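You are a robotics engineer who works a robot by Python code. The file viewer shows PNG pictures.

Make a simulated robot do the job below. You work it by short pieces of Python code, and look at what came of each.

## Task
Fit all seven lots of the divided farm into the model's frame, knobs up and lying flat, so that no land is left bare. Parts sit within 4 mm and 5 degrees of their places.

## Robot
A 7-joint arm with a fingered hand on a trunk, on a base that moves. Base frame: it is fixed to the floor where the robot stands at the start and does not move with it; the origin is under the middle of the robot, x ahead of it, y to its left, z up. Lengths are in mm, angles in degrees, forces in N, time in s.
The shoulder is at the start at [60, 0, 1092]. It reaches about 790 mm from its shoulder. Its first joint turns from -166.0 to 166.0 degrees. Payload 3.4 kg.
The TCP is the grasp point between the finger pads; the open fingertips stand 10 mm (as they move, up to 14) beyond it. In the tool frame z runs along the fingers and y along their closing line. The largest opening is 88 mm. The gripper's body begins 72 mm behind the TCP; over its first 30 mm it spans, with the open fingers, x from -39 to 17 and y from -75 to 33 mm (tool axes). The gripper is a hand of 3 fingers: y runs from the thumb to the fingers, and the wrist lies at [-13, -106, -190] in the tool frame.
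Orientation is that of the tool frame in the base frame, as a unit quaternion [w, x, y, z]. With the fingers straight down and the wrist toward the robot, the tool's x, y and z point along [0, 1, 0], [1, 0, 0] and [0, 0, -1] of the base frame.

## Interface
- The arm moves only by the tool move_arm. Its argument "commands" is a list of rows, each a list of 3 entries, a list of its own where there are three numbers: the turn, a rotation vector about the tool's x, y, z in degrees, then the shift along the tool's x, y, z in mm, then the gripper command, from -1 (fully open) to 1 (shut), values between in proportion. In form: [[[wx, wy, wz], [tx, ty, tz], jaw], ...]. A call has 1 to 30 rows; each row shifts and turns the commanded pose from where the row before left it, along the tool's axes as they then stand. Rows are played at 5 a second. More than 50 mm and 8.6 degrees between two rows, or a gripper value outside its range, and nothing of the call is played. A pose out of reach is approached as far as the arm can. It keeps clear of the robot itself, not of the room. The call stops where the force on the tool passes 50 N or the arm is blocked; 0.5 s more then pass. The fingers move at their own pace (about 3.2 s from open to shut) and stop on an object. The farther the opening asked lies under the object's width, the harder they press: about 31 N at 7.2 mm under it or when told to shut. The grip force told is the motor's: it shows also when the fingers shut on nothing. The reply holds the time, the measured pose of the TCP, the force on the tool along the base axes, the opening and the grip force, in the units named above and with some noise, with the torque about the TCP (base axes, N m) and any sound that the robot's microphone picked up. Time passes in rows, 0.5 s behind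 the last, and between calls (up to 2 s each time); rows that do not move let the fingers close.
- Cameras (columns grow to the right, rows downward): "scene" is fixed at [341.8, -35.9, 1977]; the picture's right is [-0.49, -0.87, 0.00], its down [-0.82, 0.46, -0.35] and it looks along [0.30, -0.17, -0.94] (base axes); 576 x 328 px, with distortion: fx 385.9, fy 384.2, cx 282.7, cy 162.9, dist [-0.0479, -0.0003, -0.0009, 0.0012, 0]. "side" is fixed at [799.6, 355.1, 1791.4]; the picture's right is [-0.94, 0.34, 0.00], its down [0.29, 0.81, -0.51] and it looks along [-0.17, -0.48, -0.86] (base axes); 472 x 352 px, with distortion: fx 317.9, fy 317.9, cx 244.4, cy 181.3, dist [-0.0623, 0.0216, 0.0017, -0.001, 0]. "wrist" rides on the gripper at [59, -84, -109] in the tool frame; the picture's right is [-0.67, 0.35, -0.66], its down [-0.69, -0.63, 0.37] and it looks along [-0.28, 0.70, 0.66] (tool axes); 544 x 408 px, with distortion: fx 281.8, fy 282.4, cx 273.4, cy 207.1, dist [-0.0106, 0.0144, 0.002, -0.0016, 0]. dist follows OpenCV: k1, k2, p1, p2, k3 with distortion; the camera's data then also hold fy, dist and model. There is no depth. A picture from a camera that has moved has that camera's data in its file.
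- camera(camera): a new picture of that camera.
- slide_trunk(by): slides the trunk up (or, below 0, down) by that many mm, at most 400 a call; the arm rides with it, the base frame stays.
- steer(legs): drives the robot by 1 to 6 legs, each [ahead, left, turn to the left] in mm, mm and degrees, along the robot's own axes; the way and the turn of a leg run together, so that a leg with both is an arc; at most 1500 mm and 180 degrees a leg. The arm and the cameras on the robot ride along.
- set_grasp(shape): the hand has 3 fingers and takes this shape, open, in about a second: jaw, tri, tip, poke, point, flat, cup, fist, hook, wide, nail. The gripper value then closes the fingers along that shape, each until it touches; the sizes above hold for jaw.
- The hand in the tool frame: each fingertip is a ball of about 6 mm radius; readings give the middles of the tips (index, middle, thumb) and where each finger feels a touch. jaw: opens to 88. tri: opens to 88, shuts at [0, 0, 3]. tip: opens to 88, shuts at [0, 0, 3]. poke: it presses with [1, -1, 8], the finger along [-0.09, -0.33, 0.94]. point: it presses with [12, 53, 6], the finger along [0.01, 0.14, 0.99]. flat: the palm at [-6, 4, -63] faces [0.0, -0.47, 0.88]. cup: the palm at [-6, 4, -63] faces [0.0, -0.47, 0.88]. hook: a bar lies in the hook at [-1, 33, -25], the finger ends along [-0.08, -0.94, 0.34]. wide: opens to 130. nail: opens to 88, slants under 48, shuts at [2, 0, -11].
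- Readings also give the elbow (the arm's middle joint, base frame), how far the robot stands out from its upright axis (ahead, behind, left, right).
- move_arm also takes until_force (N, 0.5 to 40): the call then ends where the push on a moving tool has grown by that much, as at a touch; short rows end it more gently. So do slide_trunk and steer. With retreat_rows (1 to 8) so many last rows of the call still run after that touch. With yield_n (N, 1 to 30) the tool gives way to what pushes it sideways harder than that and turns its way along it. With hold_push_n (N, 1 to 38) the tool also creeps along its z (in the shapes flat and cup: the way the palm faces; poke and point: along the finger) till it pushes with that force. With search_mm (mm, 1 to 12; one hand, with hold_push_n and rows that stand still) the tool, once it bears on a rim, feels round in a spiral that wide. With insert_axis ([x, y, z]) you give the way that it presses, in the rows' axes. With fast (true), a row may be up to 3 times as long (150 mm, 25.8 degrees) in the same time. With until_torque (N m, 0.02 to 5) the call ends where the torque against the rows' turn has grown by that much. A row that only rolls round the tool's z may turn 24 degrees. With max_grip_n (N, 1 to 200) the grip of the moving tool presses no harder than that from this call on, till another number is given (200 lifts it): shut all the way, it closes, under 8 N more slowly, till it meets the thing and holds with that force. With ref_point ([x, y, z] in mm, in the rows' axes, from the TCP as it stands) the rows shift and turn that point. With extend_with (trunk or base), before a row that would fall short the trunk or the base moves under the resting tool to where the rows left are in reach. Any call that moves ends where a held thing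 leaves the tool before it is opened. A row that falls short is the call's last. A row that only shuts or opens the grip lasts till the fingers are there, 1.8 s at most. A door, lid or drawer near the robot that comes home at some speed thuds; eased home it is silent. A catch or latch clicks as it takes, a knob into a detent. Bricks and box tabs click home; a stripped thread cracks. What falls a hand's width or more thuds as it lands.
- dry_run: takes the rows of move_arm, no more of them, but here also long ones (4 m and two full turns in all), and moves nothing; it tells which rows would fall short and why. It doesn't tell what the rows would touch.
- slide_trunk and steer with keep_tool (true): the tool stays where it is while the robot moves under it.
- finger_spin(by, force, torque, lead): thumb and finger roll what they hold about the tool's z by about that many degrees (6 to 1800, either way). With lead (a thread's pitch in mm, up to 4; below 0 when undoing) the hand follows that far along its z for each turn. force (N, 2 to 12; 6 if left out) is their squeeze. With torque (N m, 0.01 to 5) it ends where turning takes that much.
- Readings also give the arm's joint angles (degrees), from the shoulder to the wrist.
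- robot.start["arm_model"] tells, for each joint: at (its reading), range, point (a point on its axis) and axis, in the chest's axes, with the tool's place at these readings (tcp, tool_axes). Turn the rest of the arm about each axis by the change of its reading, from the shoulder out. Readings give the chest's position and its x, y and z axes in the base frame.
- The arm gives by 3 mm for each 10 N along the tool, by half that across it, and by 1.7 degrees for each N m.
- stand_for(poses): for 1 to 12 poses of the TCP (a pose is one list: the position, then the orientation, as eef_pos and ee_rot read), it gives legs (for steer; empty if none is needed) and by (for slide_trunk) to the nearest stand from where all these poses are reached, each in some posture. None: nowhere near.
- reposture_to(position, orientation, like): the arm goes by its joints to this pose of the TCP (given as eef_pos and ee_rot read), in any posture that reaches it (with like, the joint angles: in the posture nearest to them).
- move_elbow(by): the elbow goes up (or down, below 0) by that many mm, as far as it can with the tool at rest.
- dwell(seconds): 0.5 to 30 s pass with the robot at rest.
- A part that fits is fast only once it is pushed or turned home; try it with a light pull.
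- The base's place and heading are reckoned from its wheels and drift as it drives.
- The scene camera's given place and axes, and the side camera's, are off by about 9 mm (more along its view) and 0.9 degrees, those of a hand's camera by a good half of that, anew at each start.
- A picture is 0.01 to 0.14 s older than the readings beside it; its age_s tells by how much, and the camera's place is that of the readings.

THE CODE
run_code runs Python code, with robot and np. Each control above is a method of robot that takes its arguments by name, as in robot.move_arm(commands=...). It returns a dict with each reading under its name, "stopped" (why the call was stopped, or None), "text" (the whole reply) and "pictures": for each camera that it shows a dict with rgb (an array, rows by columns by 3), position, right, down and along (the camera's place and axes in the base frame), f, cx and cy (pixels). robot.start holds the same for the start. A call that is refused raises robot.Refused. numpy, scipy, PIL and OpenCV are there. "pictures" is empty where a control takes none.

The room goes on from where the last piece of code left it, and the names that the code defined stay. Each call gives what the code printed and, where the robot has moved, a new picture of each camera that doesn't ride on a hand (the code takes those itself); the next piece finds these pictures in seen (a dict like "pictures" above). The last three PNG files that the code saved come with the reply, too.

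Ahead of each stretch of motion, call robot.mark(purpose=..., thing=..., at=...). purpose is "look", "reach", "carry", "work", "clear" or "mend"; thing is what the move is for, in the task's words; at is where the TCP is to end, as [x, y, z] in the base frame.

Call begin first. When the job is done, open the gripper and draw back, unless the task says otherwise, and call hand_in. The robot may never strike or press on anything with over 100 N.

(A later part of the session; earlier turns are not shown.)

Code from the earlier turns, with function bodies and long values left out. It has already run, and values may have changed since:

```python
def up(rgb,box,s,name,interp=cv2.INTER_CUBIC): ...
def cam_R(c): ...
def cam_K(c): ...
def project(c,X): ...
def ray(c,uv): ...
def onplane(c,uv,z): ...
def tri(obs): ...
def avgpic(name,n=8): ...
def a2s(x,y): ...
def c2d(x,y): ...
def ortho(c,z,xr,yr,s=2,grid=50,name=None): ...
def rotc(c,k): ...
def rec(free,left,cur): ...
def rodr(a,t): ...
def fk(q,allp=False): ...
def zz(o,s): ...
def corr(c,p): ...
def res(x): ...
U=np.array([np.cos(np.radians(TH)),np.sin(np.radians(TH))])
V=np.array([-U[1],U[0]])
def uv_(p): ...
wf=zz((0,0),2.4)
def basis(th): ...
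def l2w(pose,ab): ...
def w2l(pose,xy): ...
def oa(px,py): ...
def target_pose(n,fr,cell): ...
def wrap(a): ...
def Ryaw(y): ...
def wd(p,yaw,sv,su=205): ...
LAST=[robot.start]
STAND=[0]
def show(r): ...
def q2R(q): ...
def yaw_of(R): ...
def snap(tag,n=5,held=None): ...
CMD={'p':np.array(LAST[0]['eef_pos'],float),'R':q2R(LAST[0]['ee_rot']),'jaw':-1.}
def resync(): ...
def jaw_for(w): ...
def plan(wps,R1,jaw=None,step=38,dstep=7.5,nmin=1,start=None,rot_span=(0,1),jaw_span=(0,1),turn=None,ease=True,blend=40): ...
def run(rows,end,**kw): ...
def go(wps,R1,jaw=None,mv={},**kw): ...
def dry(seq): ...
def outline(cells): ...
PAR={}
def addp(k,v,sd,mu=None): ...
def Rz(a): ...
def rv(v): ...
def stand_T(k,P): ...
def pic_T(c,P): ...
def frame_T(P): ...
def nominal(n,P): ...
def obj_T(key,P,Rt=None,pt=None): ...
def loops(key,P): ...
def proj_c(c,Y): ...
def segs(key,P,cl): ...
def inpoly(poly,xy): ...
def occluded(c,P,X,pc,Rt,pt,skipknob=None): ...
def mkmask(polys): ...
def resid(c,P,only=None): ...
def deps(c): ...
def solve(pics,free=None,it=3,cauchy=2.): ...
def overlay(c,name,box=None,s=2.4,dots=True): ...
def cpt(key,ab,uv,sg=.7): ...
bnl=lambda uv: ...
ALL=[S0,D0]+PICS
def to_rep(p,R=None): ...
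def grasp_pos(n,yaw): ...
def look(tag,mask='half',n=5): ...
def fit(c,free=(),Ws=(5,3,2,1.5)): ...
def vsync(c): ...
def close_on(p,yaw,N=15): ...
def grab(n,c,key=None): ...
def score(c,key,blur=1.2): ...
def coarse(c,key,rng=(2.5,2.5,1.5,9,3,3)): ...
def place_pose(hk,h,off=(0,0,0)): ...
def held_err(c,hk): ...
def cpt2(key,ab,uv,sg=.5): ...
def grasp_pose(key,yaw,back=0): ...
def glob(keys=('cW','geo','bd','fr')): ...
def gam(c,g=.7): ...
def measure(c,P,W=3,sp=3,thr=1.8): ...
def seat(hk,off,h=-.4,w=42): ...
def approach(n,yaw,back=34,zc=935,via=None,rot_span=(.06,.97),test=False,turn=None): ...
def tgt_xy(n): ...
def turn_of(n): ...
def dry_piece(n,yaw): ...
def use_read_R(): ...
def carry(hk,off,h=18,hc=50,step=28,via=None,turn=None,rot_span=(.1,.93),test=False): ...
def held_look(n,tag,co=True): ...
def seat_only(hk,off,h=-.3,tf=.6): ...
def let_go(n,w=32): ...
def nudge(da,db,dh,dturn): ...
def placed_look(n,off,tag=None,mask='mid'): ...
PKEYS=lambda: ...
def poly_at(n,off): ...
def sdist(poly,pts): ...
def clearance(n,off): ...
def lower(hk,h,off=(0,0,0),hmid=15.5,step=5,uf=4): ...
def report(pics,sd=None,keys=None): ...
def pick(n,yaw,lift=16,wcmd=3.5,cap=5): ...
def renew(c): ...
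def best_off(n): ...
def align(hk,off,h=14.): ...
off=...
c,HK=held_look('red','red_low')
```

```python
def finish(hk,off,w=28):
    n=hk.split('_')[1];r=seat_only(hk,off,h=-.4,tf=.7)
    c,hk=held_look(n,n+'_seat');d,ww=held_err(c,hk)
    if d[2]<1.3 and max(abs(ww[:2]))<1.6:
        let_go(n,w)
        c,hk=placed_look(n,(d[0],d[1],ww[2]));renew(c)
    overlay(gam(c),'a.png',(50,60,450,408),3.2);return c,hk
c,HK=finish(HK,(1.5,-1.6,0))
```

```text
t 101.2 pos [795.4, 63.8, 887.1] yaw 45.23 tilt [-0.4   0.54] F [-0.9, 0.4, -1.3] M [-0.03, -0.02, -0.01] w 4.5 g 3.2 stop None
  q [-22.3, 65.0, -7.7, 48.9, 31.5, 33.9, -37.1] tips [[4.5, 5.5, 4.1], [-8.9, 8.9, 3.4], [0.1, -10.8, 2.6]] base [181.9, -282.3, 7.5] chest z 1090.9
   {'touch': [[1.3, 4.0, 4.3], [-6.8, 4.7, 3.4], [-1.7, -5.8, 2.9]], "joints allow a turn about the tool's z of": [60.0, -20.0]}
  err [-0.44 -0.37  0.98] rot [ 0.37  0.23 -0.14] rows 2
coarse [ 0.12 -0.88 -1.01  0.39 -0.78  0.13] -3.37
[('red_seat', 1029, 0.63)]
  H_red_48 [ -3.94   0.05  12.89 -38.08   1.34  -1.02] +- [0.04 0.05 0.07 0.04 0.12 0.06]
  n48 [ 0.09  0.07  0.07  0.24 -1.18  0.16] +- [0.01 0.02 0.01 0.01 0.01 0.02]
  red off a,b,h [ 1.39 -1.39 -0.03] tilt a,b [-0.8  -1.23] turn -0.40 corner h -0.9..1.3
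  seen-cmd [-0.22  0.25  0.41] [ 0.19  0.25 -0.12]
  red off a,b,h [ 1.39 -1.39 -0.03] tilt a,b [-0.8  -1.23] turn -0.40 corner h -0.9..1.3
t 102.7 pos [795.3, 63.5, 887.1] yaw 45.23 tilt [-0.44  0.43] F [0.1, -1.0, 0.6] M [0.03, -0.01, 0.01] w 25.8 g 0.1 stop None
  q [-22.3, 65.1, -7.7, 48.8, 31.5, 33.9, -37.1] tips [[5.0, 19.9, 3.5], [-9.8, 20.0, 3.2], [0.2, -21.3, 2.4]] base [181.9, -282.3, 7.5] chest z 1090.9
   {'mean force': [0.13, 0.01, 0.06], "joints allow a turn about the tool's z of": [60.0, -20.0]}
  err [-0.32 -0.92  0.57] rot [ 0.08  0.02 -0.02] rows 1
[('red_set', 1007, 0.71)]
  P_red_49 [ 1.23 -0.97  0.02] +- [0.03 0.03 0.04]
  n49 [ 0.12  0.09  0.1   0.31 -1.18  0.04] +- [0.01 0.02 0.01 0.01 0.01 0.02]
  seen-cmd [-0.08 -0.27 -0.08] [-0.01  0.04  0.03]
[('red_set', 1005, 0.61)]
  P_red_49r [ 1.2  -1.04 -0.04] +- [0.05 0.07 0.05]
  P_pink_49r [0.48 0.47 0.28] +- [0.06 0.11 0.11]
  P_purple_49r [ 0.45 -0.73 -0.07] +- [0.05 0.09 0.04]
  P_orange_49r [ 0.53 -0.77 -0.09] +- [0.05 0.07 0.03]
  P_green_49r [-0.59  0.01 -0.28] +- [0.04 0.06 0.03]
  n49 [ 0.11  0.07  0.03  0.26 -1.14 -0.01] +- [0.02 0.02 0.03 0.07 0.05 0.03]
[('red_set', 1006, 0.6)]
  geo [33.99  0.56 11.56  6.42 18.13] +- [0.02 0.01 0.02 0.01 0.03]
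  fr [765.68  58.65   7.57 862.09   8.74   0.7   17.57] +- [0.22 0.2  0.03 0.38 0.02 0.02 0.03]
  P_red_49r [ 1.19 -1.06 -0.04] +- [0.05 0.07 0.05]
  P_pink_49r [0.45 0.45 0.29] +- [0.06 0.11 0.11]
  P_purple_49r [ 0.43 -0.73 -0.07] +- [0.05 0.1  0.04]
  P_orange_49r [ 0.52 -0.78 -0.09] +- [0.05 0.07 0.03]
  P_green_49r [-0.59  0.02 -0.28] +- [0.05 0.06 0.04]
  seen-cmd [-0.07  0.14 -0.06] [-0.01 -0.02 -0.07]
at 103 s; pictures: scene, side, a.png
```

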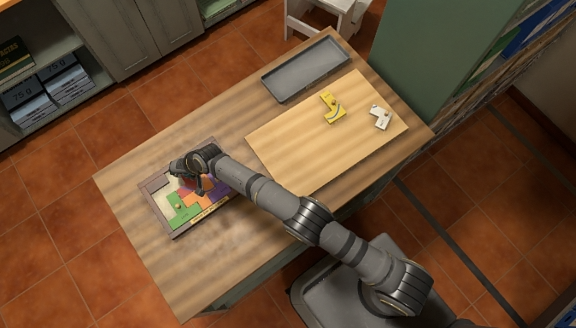

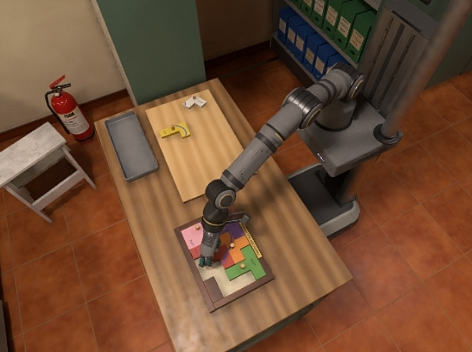

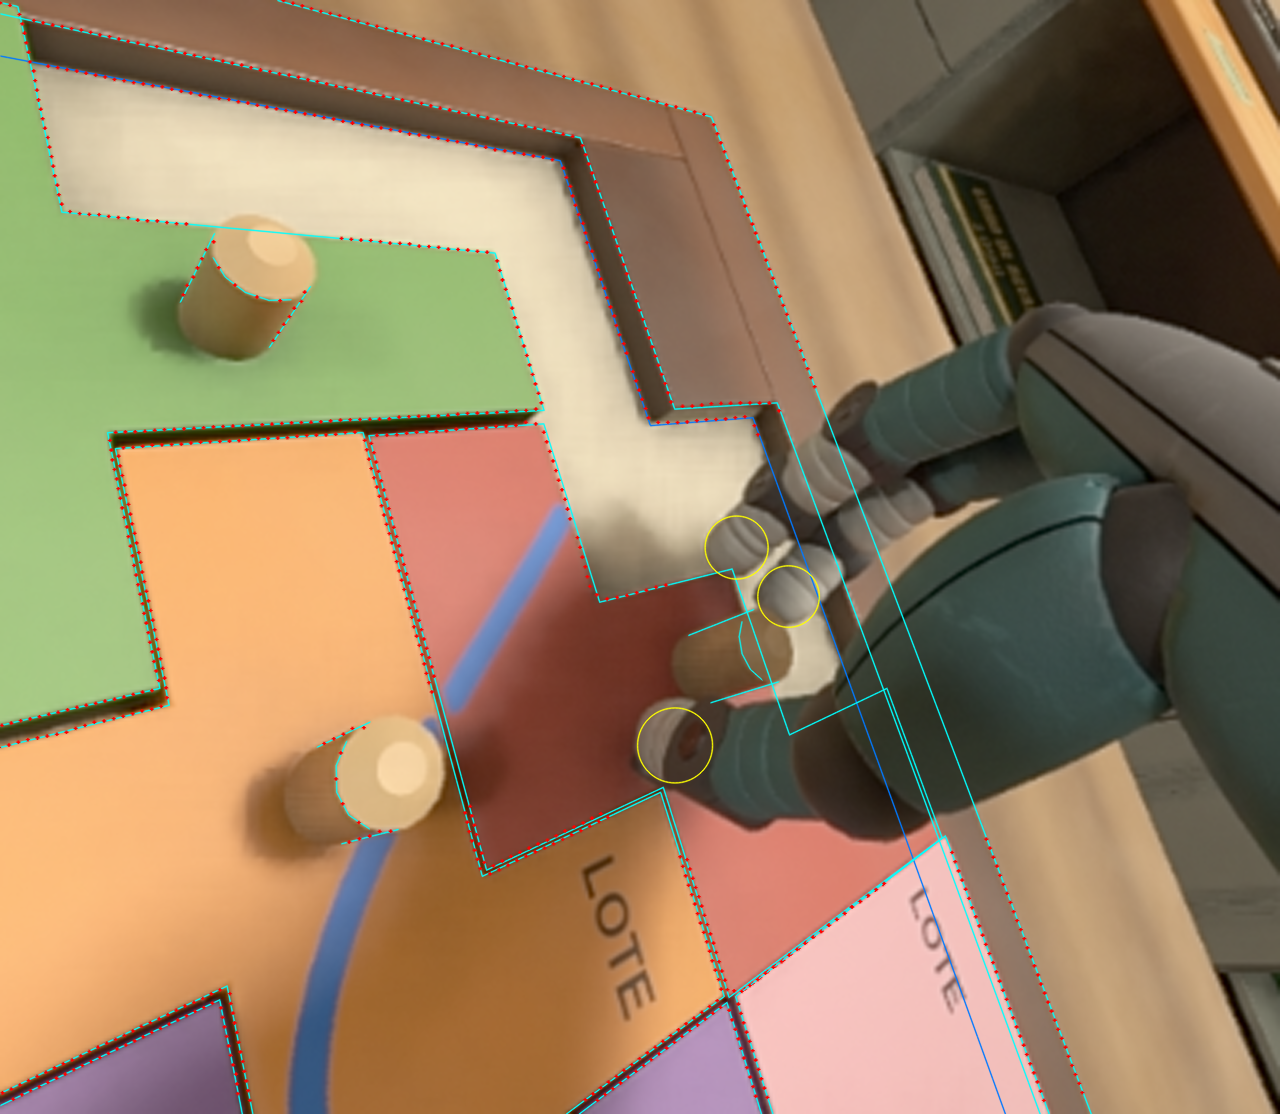

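```python
sh=uv_(LAST[0]['chest position'])+[61,0];print('shoulder',sh)
ky=PAR['B_yellow'][:2];kw=PAR['B_white'][:2]
for y0 in(-78,-82,-86,-90,-94):
    print(y0,round(wd(ky,y0,sh[1],sh[0])),[round(wd(tgt_xy('yellow'),y0+turn_of('yellow')%360+1,sv,211)) for sv in(-120,-90,-60,-30)])
for y0 in(-95,-102,-110,-118):
    print(y0,[(sv,round(wd(kw,y0,sv,211)),round(wd(tgt_xy('white'),y0+turn_of('white')+1,sv,211))) for sv in(-215,-235,-255)])
y0=-86;shift=(211-sh[0])*U+(-75-sh[1])*V;t=tgt_xy('yellow')-shift;midp=np.array([715,-360.])
dry([(np.r_[CMD['p'][:2],936],45),(np.r_[770,-200,936],-20),(np.r_[ky,930],y0),(np.r_[ky,888],y0),(np.r_[ky,940],y0),(np.r_[(ky+t)/2,940],y0+91),(np.r_[t,940],y0+183),(np.r_[t,885],y0+183)])
```

```text
shoulder [ 202.16 -299.89]
-78 525 [587, 584, 582, 582]
-82 532 [579, 576, 575, 575]
-86 539 [572, 569, 568, 568]
-90 546 [564, 561, 560, 560]
-94 553 [557, 554, 553, 553]
-95 [(-215, 522, 581), (-235, 510, 585), (-255, 497, 590)]
-102 [(-215, 534, 571), (-235, 521, 576), (-255, 509, 581)]
-110 [(-215, 547, 563), (-235, 535, 567), (-255, 523, 573)]
-118 [(-215, 562, 556), (-235, 549, 561), (-255, 537, 567)]
18 every row is in reach
fingertips at the last pose, as now bent (base frame): [[766.0, -46.0, 880.0], [781.0, -44.0, 880.0], [776.0, -86.0, 881.0]]
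at 103 s; pictures: scene, side
```

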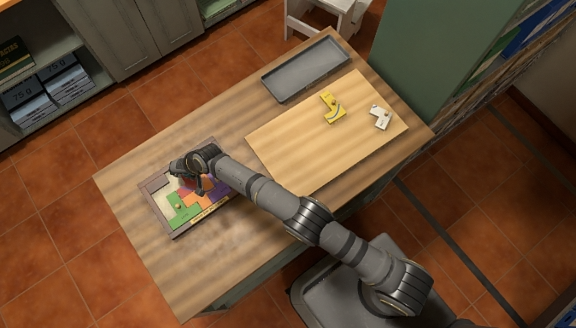

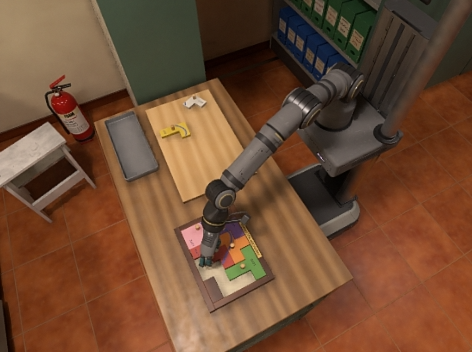

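```python
y0=-97
dry([(np.r_[CMD['p'][:2],936],45),(np.r_[ky,930],y0),(np.r_[ky,888],y0),(np.r_[ky,940],y0),(np.r_[(ky+t)/2,940],y0+91),(np.r_[t,940],y0+183),(np.r_[t,885],y0+183)])
use_read_R()
c=approach('yellow',y0,back=38,zc=938,turn=-1)
```

```text
18 every row is in reach
fingertips at the last pose, as now bent (base frame): [[770.0, -45.0, 880.0], [785.0, -46.0, 880.0], [772.0, -86.0, 881.0]]
22 every row is in reach
fingertips at the last pose, as now bent (base frame): [[796.0, -472.0, 922.0], [781.0, -470.0, 921.0], [796.0, -431.0, 923.0]]
t 107.7 pos [793.6, -452.5, 926.0] yaw -97.22 tilt [ 0.11 -0.12] F [0.5, -0.6, 0.1] M [0.02, -0.01, 0.01] w 39.1 g 0.1 stop None
  q [-5.4, 79.0, -69.2, 41.6, 30.8, 75.1, 78.7] tips [[5.5, 27.2, 4.2], [-10.3, 25.7, 4.4], [-0.3, -27.2, 2.3]] base [181.9, -282.3, 7.5] chest z 1091.0
   {"joints allow a turn about the tool's z of": [0.0, -150.0]}
  err [-2.59 -1.56 -0.57] rot [-0.12 -0.11 -0.22] rows 22
[('yellow_pre', 234, 0.39)]
  n50 [-0.12 -0.02 -0.04  0.63  0.19  0.41] +- [0.05 0.04 0.04 0.05 0.05 0.09]
[('yellow_pre', 234, 0.38)]
  cW [-0.74 -0.3   0.27 -4.19 -3.17 -9.33] +- [0.03 0.02 0.03 0.25 0.21 0.31]
  geo [33.99  0.56 11.55  6.42 18.14] +- [0.02 0.01 0.02 0.01 0.03]
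  B_yellow [ 794.49 -451.44    5.56] +- [0.19 0.19 0.05]
  seen-cmd [-2.24  0.11 -0.9 ] [-0.08 -0.08 -0.26]
at 108 s; pictures: scene, side, a.png
```

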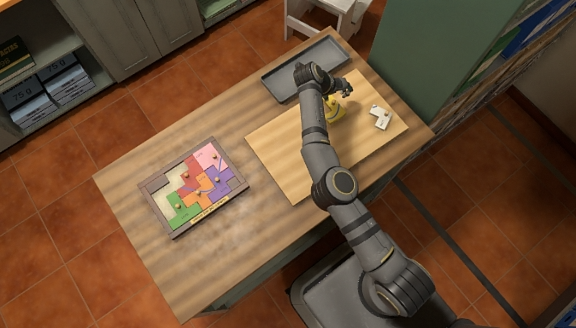

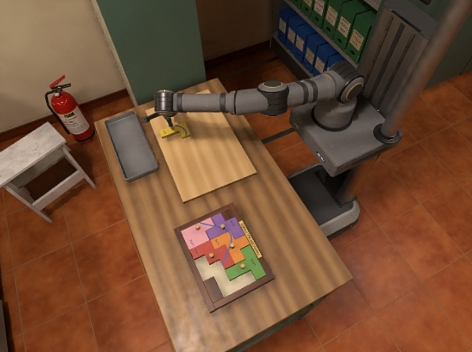

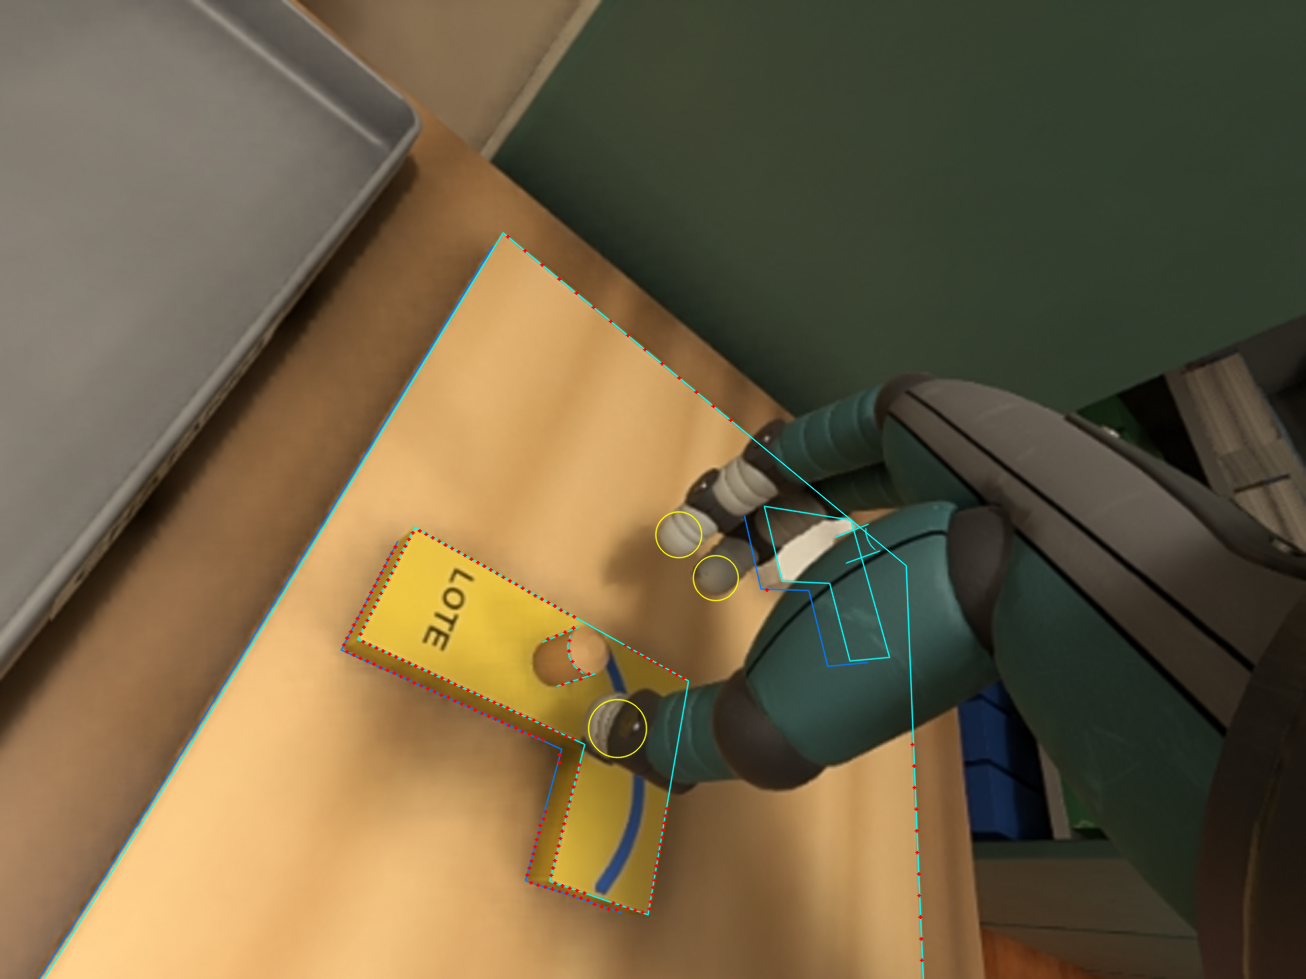

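```python
c,HK=pick('yellow',y0)
```

```text
t 111.3 pos [795.2, -451.4, 888.5] yaw -97.11 tilt [ 0.22 -0.13] F [0.8, 0.1, 0.9] M [-0.02, 0.02, 0.02] w 8.2 g 4.0 stop None
  q [-4.7, 82.7, -67.6, 40.7, 31.1, 72.4, 81.1] tips [[4.8, 8.6, 2.9], [-9.0, 8.8, 2.7], [-0.5, -10.9, 3.3]] base [181.9, -282.3, 7.5] chest z 1091.0
   {'mean force': [0.17, 0.1, 0.04], 'touch': [[1.5, 5.0, 2.2], [-8.0, 4.6, 3.3], [-0.6, -6.1, 2.5]], "joints allow a turn about the tool's z of": [0.0, -150.0]}
  err [-0.87 -0.47 -0.11] rot [-0.13 -0.22 -0.11] rows 7
[('yellow_shut', 41, 0.16)]
  n51 [-0.04  0.02  0.    0.02 -0.14  0.33] +- [0.08 0.06 0.08 0.12 0.4  0.24]
  expected [ -0.5    0.63  12.58 102.82   0.     0.  ]
coarse [-0.59 -0.4   0.14  0.08 -0.45 -0.39] -2.48
[('yellow_shut', 262, 0.33)]
  H_yellow_51 [ -2.28   0.38  12.87 102.8   -0.22  -0.56] +- [0.05 0.05 0.09 0.06 0.12 0.09]
  n51 [-0.04  0.02  0.    0.02 -0.14  0.33] +- [0.08 0.06 0.08 0.12 0.4  0.24]
  seen-cmd [-1.03  0.08 -0.12] [-0.14 -0.12 -0.26]
t 112.6 pos [796.4, -452.7, 903.5] yaw -97.11 tilt [ 0.22 -0.13] F [-0.7, -0.3, -0.5] M [0.02, 0.0, -0.01] w 8.2 g 3.5 stop None
  q [-4.8, 81.0, -67.9, 40.7, 30.5, 73.6, 80.2] tips [[4.8, 8.6, 2.9], [-9.0, 8.8, 2.7], [-0.5, -10.9, 3.3]] base [181.9, -282.3, 7.5] chest z 1091.0
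   {'touch': [[1.7, 5.4, 2.8], [-5.9, 5.1, 2.7], [-0.7, -5.6, 2.6]], "joints allow a turn about the tool's z of": [0.0, -150.0]}
  err [ 1.36 -1.85 -0.99] rot [ 0.01 -0.1   0.15] rows 4
coarse [ 0.4   0.19  0.46 -0.36 -0.96  2.21] -2.14
[('yellow_lift', 248, 0.47)]
  H_yellow_52 [ -1.81   0.38  13.12 102.6   -0.41   2.62] +- [0.06 0.06 0.1  0.06 0.12 0.1 ]
  n52 [-0.15 -0.1   0.03  0.49 -0.92  0.69] +- [0.08 0.07 0.09 0.43 0.41 0.28]
  yellow off a,b,h [610.39 -39.89  17.85] tilt a,b [-1.92 -4.16] turn 177.81 corner h 14.4..20.6
  seen-cmd [-0.8   0.66  0.15] [-0.05 -0.14  0.1 ]
at 113 s; pictures: scene, side, a.png
```

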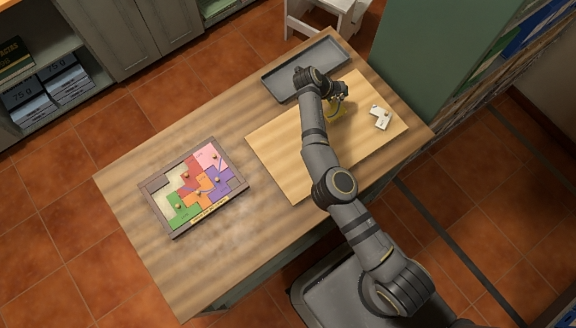

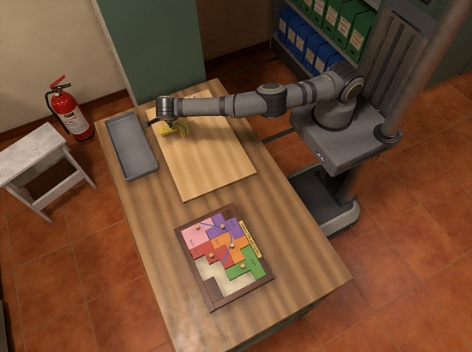

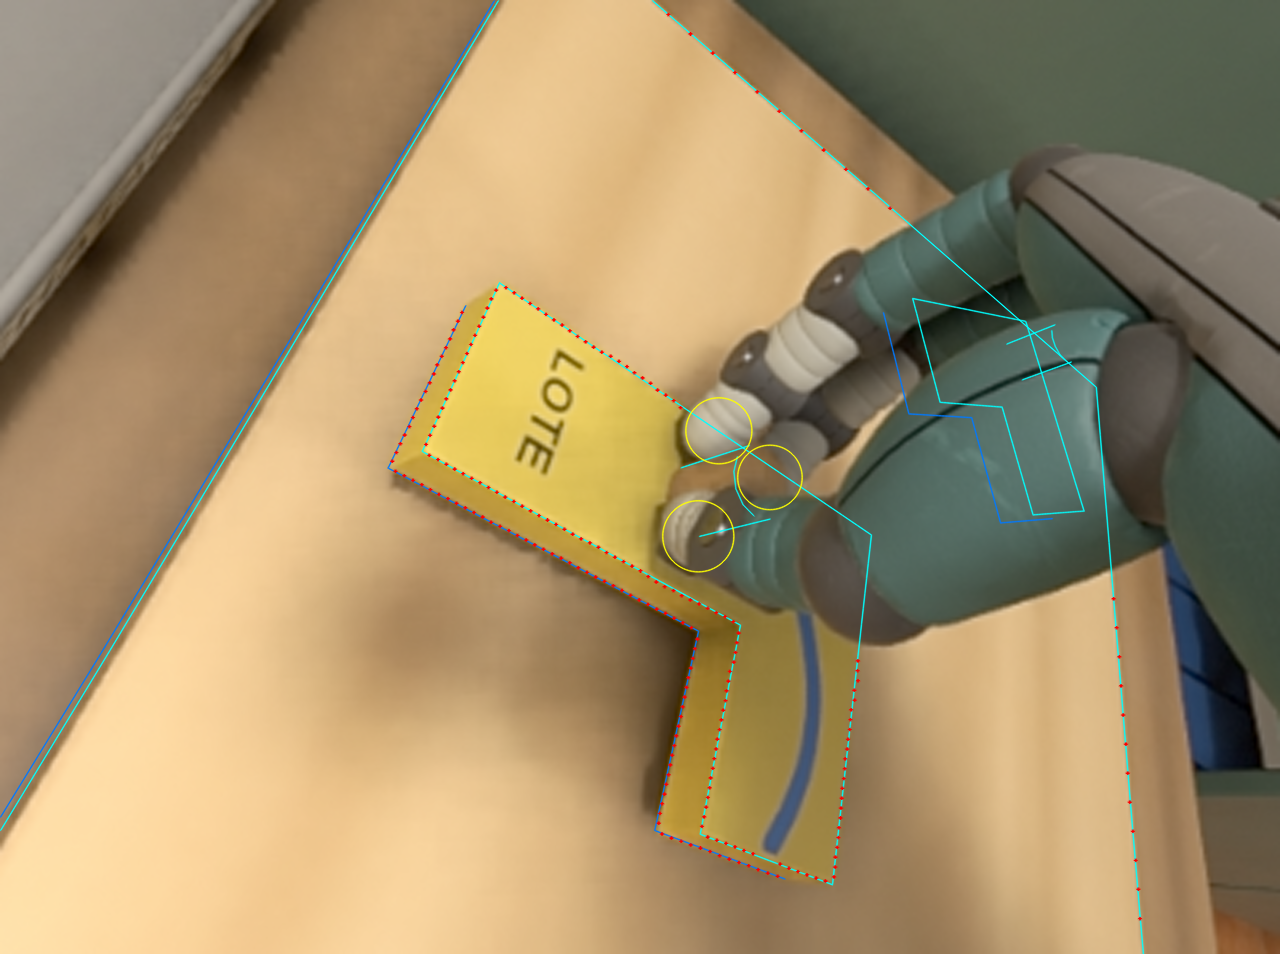

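```python
def drive_to(su,sv):
    r0=LAST[0];A=np.array(r0['chest axes']);cur=np.array(r0['chest position'][:2])+61*A[0,:2]
    d=to_rep(np.r_[su*U+sv*V,0])[:2]-cur;leg=[float(d@A[0,:2]),float(d@A[1,:2]),0.];print('leg',leg)
    r=show(robot.steer(legs=[leg]));k=STAND[0]+1;addp('st%d'%k,PAR['st%d'%(k-1)],[3,3,.4]);STAND[0]=k;resync()
    print('shoulder',uv_(r['chest position'])+[61,0],'stands out',r['stands out']);return r
robot.mark(purpose='carry',thing='yellow lot',at=place_pose(HK,0)[0].tolist())
r=drive_to(210,-72)
c,HK=held_look('yellow','yellow_drive');overlay(c,'a.png')
```

```text
leg [7.607542685311177, 226.67496412681027, 0.0]
t 114.8 pos [772.6, -230.0, 904.0] yaw -97.22 tilt [0.03 0.46] F [0.7, -1.4, -0.4] M [0.01, 0.01, 0.01] w 8.2 g 3.7 stop None
  q [-4.2, 81.0, -67.6, 39.9, 30.6, 74.1, 80.1] tips [[4.8, 8.6, 2.9], [-9.0, 8.8, 2.7], [-0.5, -10.9, 3.3]] base [159.1, -54.3, 7.7] chest z 1091.9
   {'touch': [[2.6, 5.1, 3.6], [-6.6, 5.2, 3.1], [-0.8, -5.4, 1.2]]}
shoulder [211.71 -76.2 ] stands out [688.0, 256.0, 270.0, 298.0]
coarse [ 0.12  0.03 -0.14  0.06 -0.66  2.72] -2.35
[('yellow_drive', 307, 0.38)]
  H_yellow_53 [ -1.82   0.43  13.2  102.58  -0.31   2.66] +- [0.05 0.06 0.1  0.06 0.12 0.09]
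  n53 [ 0.06  0.03 -0.07 -0.65  0.16  0.46] +- [0.04 0.06 0.06 0.38 0.15 0.27]
  yellow off a,b,h [388.07 -33.09  17.58] tilt a,b [-0.68 -3.97] turn 177.51 corner h 15.0..19.9
  seen-cmd [-0.78  0.81  0.45] [ 0.04  0.03 -0.22]
at 115 s; pictures: scene, side, a.png
```

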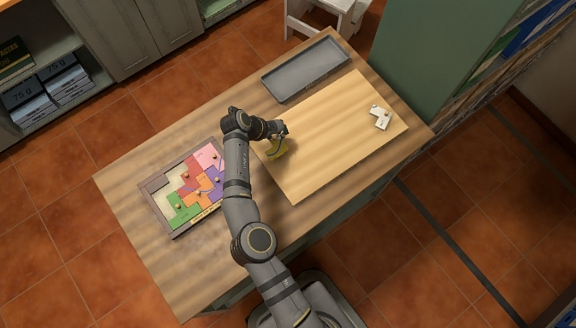

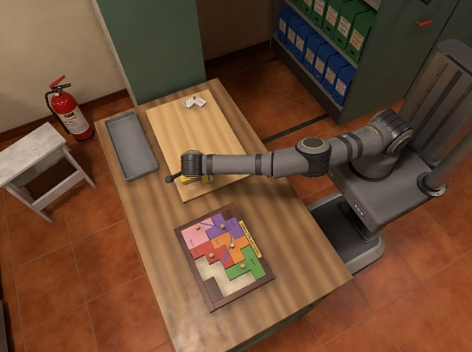

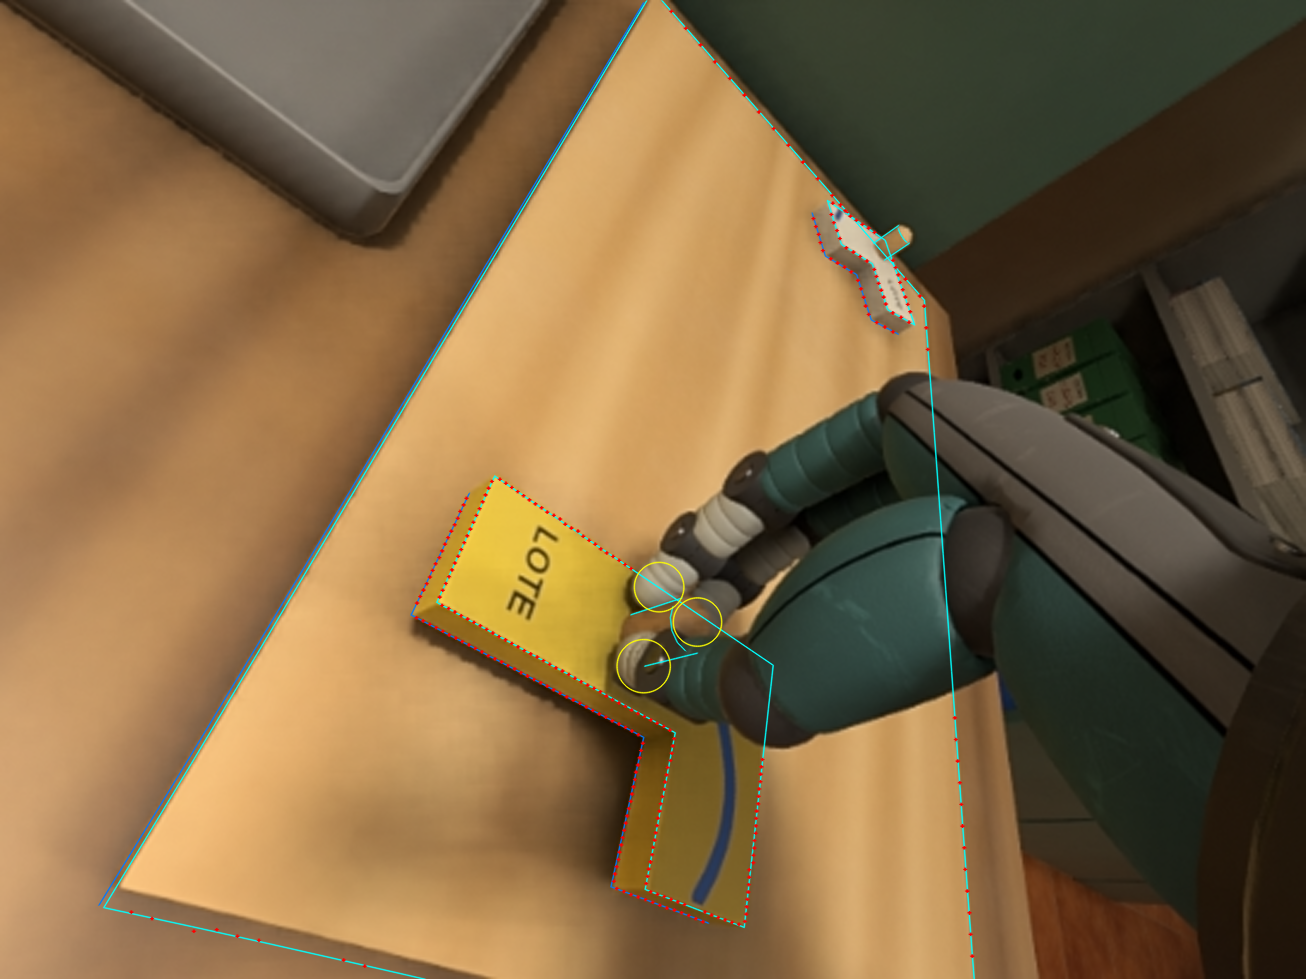

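```python
c['pts']=[('bd',lambda P:np.r_[P['bd'][4:6]/2*[-1,1],0],np.array(wf(120,886)),.3)]
c['meas'].pop('bd');solve([c],['st2','n%d'%c['id']],it=5,cauchy=100);c['pts']=[]
fit(c,['st2',HK],Ws=(4,3,2,1.5));vsync(c);overlay(c,'b.png')
off=best_off('yellow')
c,HK=carry(HK,off,h=26,hc=54,step=28,turn=1,rot_span=(.03,.86))
```

```text
[('yellow_drive', 309, 0.39)]
  H_yellow_53 [ -1.82   0.43  13.2  102.58  -0.31   2.66] +- [0.05 0.06 0.1  0.06 0.12 0.09]
  n53 [ 0.02 -0.02  0.   -0.05 -0.    0.13] +- [0.05 0.07 0.1  0.49 0.49 0.36]
  st2 [-1.63 -0.18  0.03] +- [1.07 0.59 0.15]
  seen-cmd [ 0.61 -0.17 -0.34] [-0.04 -0.05  0.08]
yellow best [-0.1   0.28 -0.34] {'wall': 0.86, 'red': 3.11, 'green': 0.78}
28 every row is in reach
fingertips at the last pose, as now bent (base frame): [[749.0, 167.0, 909.0], [763.0, 167.0, 910.0], [752.0, 148.0, 911.0]]
t 120.9 pos [750.8, 159.7, 912.1] yaw 84.38 tilt [ 2.48 -0.81] F [0.6, 0.9, -0.7] M [0.01, 0.02, 0.01] w 6.9 g 3.2 stop None
  q [5.9, 59.5, 18.3, 56.0, 22.9, 55.4, -87.0] tips [[4.8, 8.6, 2.9], [-9.0, 8.8, 2.7], [-0.5, -10.9, 3.3]] base [159.1, -54.4, 7.7] chest z 1091.5
   {'touch': [[1.7, 5.2, 4.2], [-7.2, 6.3, 3.9], [-2.4, -6.1, 1.7]], "joints allow a turn about the tool's z of": [150.0, -10.0]}
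  err [-0.98 -0.19 -0.69] rot [-0.24  0.13 -0.24] rows 28
coarse [-0.56  0.02  0.1   0.6  -1.03  3.63] -3.38
[('yellow_hover', 644, 0.99)]
  H_yellow_54 [ -1.96   0.17  12.83 103.28  -0.47   3.99] +- [0.06 0.06 0.1  0.06 0.12 0.09]
  n54 [-0.51  0.16  0.33  1.39  2.    1.59] +- [0.06 0.04 0.03 0.04 0.04 0.06]
  yellow off a,b,h [-3.23  1.56 26.71] tilt a,b [-1.49 -0.28] turn 0.49 corner h 25.3..28.1
  seen-cmd [1.08 3.8  0.32] [-0.76  0.12  0.14]
at 121 s; pictures: scene, side, b.png, a.png
```

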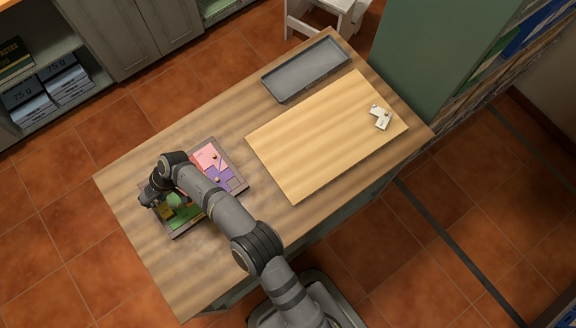

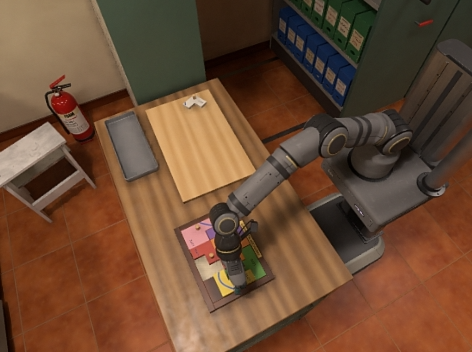

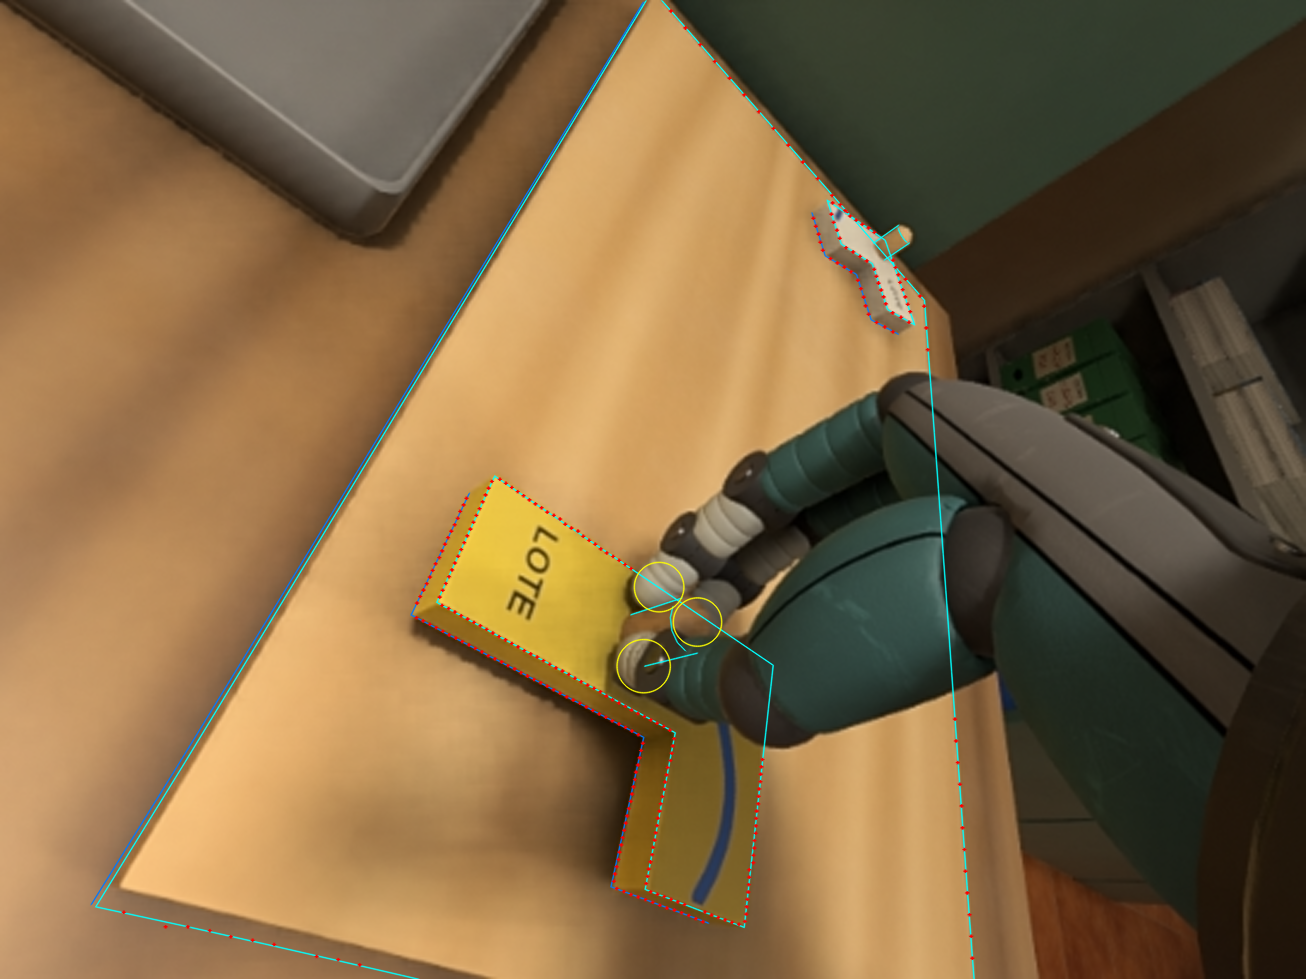

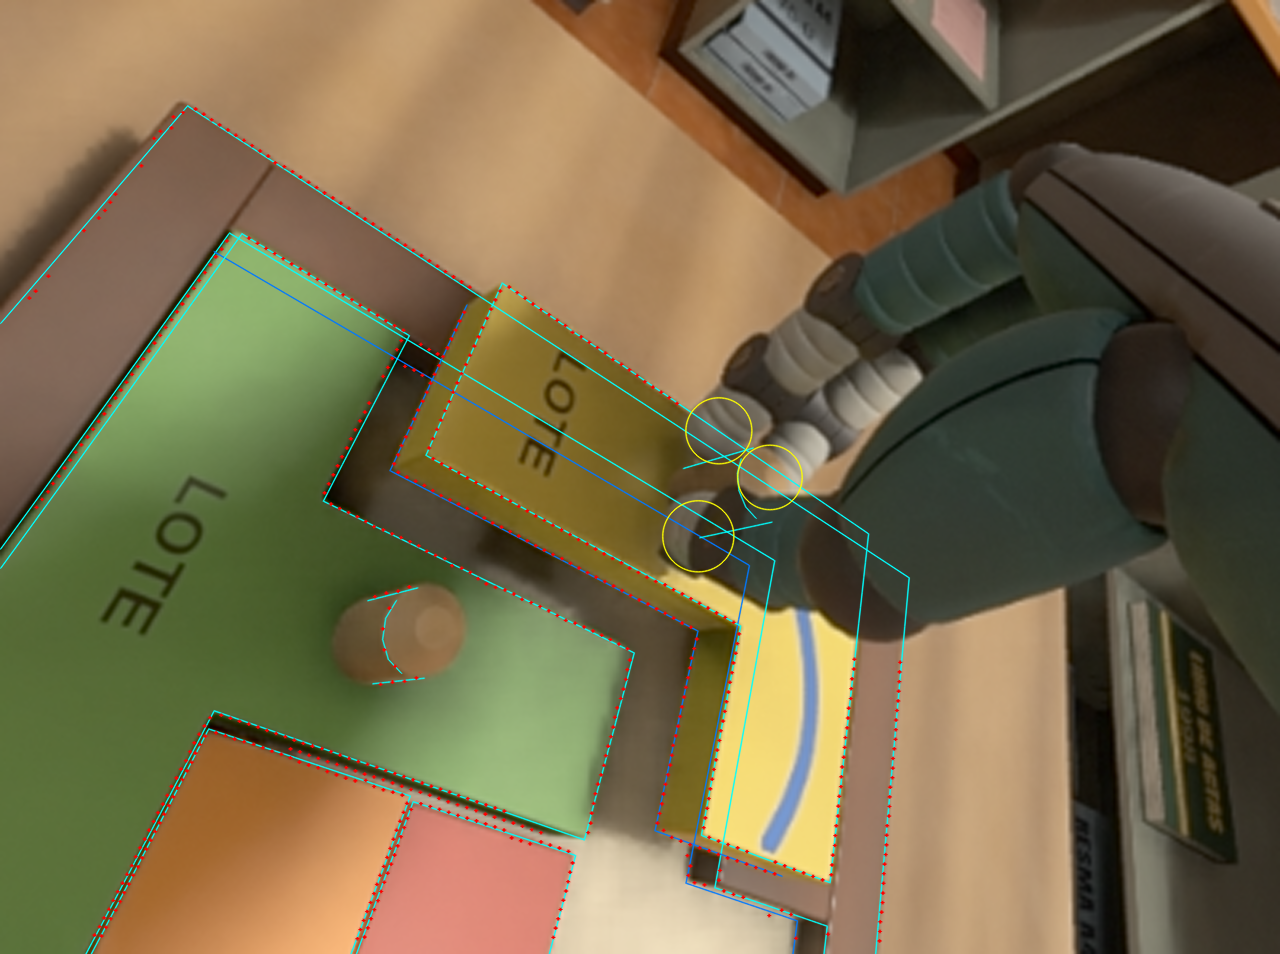

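```python
def reloc(c,extra=(),span=(-3,0,3)):
    sk='st%d'%c['stand'];nk='n%d'%c['id'];s0=PAR[sk].copy();best=None;c['skip']=[k for k in c['objs'] if k[0]=='H']
    for dx in span:
        for dy in span:
            PAR[sk][:]=s0+[dx,dy,0];PAR[nk][:]=0
            for W in(5,4,3,2,1.5):measure(c,PAR,W=W);solve([c],[sk,nk],it=2,cauchy=max(2,W))
            sc=np.sum(np.exp(-.5*resid(c,PAR)**2))
            if best is None or sc>best[0]:best=(sc,PAR[sk].copy(),PAR[nk].copy())
    PAR[sk][:],PAR[nk][:]=best[1:];c['skip']=[];fit(c,[sk]+list(extra),Ws=(2,1.5));vsync(c)
PAR['st2'][:]=[0,3,.1];reloc(c,[HK]);ALL.append(c);glob(['geo','fr','st2',HK]+PKEYS());held_err(c,HK);vsync(c);off=best_off('yellow');overlay(gam(c),'a.png',(20,110,420,408),3.2)
```

```text
[('yellow_hover', 687, 0.7)]
  H_yellow_54 [ -1.96   0.17  12.83 103.28  -0.47   3.99] +- [0.06 0.06 0.1  0.06 0.12 0.09]
  n54 [-0.19 -0.08 -0.    0.    0.05  0.84] +- [0.06 0.03 0.1  0.49 0.49 0.05]
  st2 [ 0.1   1.75 -0.06] +- [0.71 0.5  0.1 ]
  seen-cmd [-1.39 -1.95 -0.76] [ 0.32 -0.23 -0.33]
[('yellow_hover', 688, 0.64)]
  geo [33.99  0.56 11.54  6.43 18.14] +- [0.02 0.   0.02 0.01 0.03]
  fr [765.61  58.65   7.57 862.09   8.74   0.7   17.6 ] +- [0.21 0.19 0.03 0.37 0.02 0.02 0.03]
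  st2 [ 0.16  1.64 -0.04] +- [0.76 0.55 0.1 ]
  H_yellow_54 [ -1.96   0.16  12.82 103.28  -0.47   3.99] +- [0.16 0.17 0.38 0.07 0.12 0.09]
  P_red_49r [ 1.18 -1.06 -0.04] +- [0.05 0.06 0.04]
  P_pink_49r [0.5  0.5  0.31] +- [0.06 0.1  0.11]
  P_purple_49r [ 0.51 -0.69 -0.04] +- [0.05 0.08 0.04]
  P_orange_49r [ 0.62 -0.76 -0.09] +- [0.04 0.05 0.03]
  P_green_49r [-0.5  -0.04 -0.27] +- [0.04 0.04 0.03]
  yellow off a,b,h [-3.04  2.43 25.99] tilt a,b [-1.18  0.04] turn 0.10 corner h 24.9..27.0
  seen-cmd [ 0.   -0.   -0.03] [ 0.04 -0.03  0.  ]
yellow best [ 0.08  0.3  -0.5 ] {'wall': 0.82, 'red': 2.88, 'green': 0.64}
at 121 s; pictures: a.png
```

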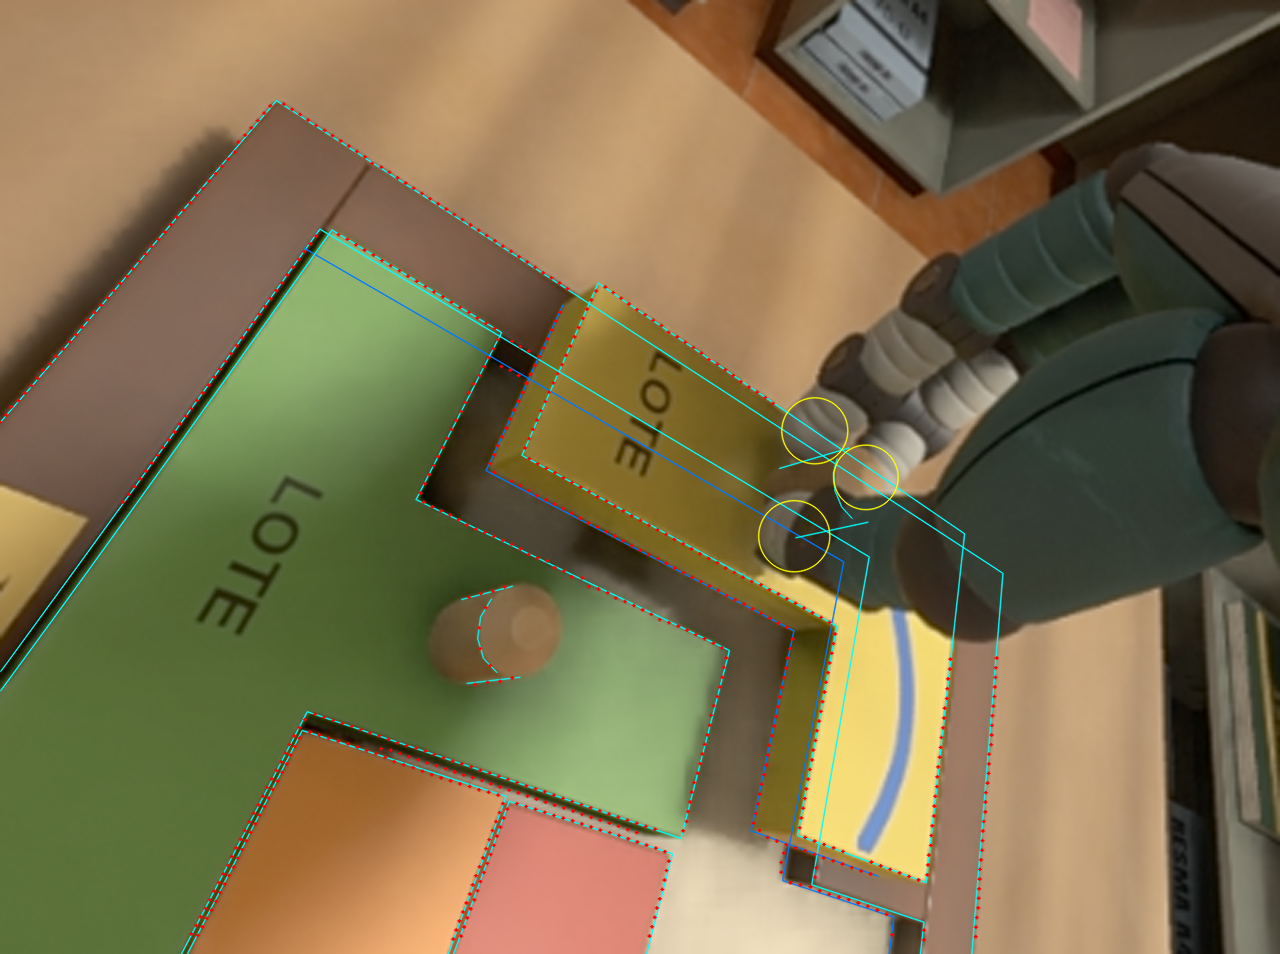

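```python
c,HK=align(HK,(-.7,1.,-.25),14.3)
```

```text
t 122.1 pos [750.6, 158.2, 902.0] yaw 84.38 tilt [ 3.75 -0.64] F [0.5, -0.3, -0.9] M [0.02, 0.04, -0.01] w 6.1 g 3.9 stop None
  q [7.1, 59.0, 19.1, 59.3, 23.4, 52.0, -89.5] tips [[4.8, 8.6, 2.9], [-9.0, 8.8, 2.7], [-0.5, -10.9, 3.3]] base [159.1, -54.3, 7.7] chest z 1091.5
   {'touch': [[2.3, 4.8, 3.3], [-6.5, 5.5, 2.6], [-0.4, -6.3, 3.4]], "joints allow a turn about the tool's z of": [160.0, -20.0]}
  err [ 0.73 -1.    1.42] rot [0.22 0.17 0.31] rows 4
coarse [ 0.28  0.01 -0.09 -0.46 -0.72  3.9 ] -3.54
[('yellow_aligned', 722, 0.51)]
  H_yellow_55 [ -1.77   0.1   12.5  102.73  -0.67   4.03] +- [0.06 0.06 0.1  0.06 0.11 0.09]
  n55 [-0.14 -0.09 -0.02 -1.24  0.74  0.43] +- [0.05 0.03 0.02 0.02 0.03 0.04]
  yellow off a,b,h [-0.87  1.2  15.1 ] tilt a,b [0.06 0.26] turn -0.48 corner h 14.9..15.2
  seen-cmd [0.38 0.14 0.49] [ 0.07 -0.05  0.31]
  yellow off a,b,h [-0.87  1.2  15.1 ] tilt a,b [0.06 0.26] turn -0.48 corner h 14.9..15.2
{'wall': -0.08, 'red': 4.2, 'green': 1.6}
at 122 s; pictures: scene, side, b.png
```

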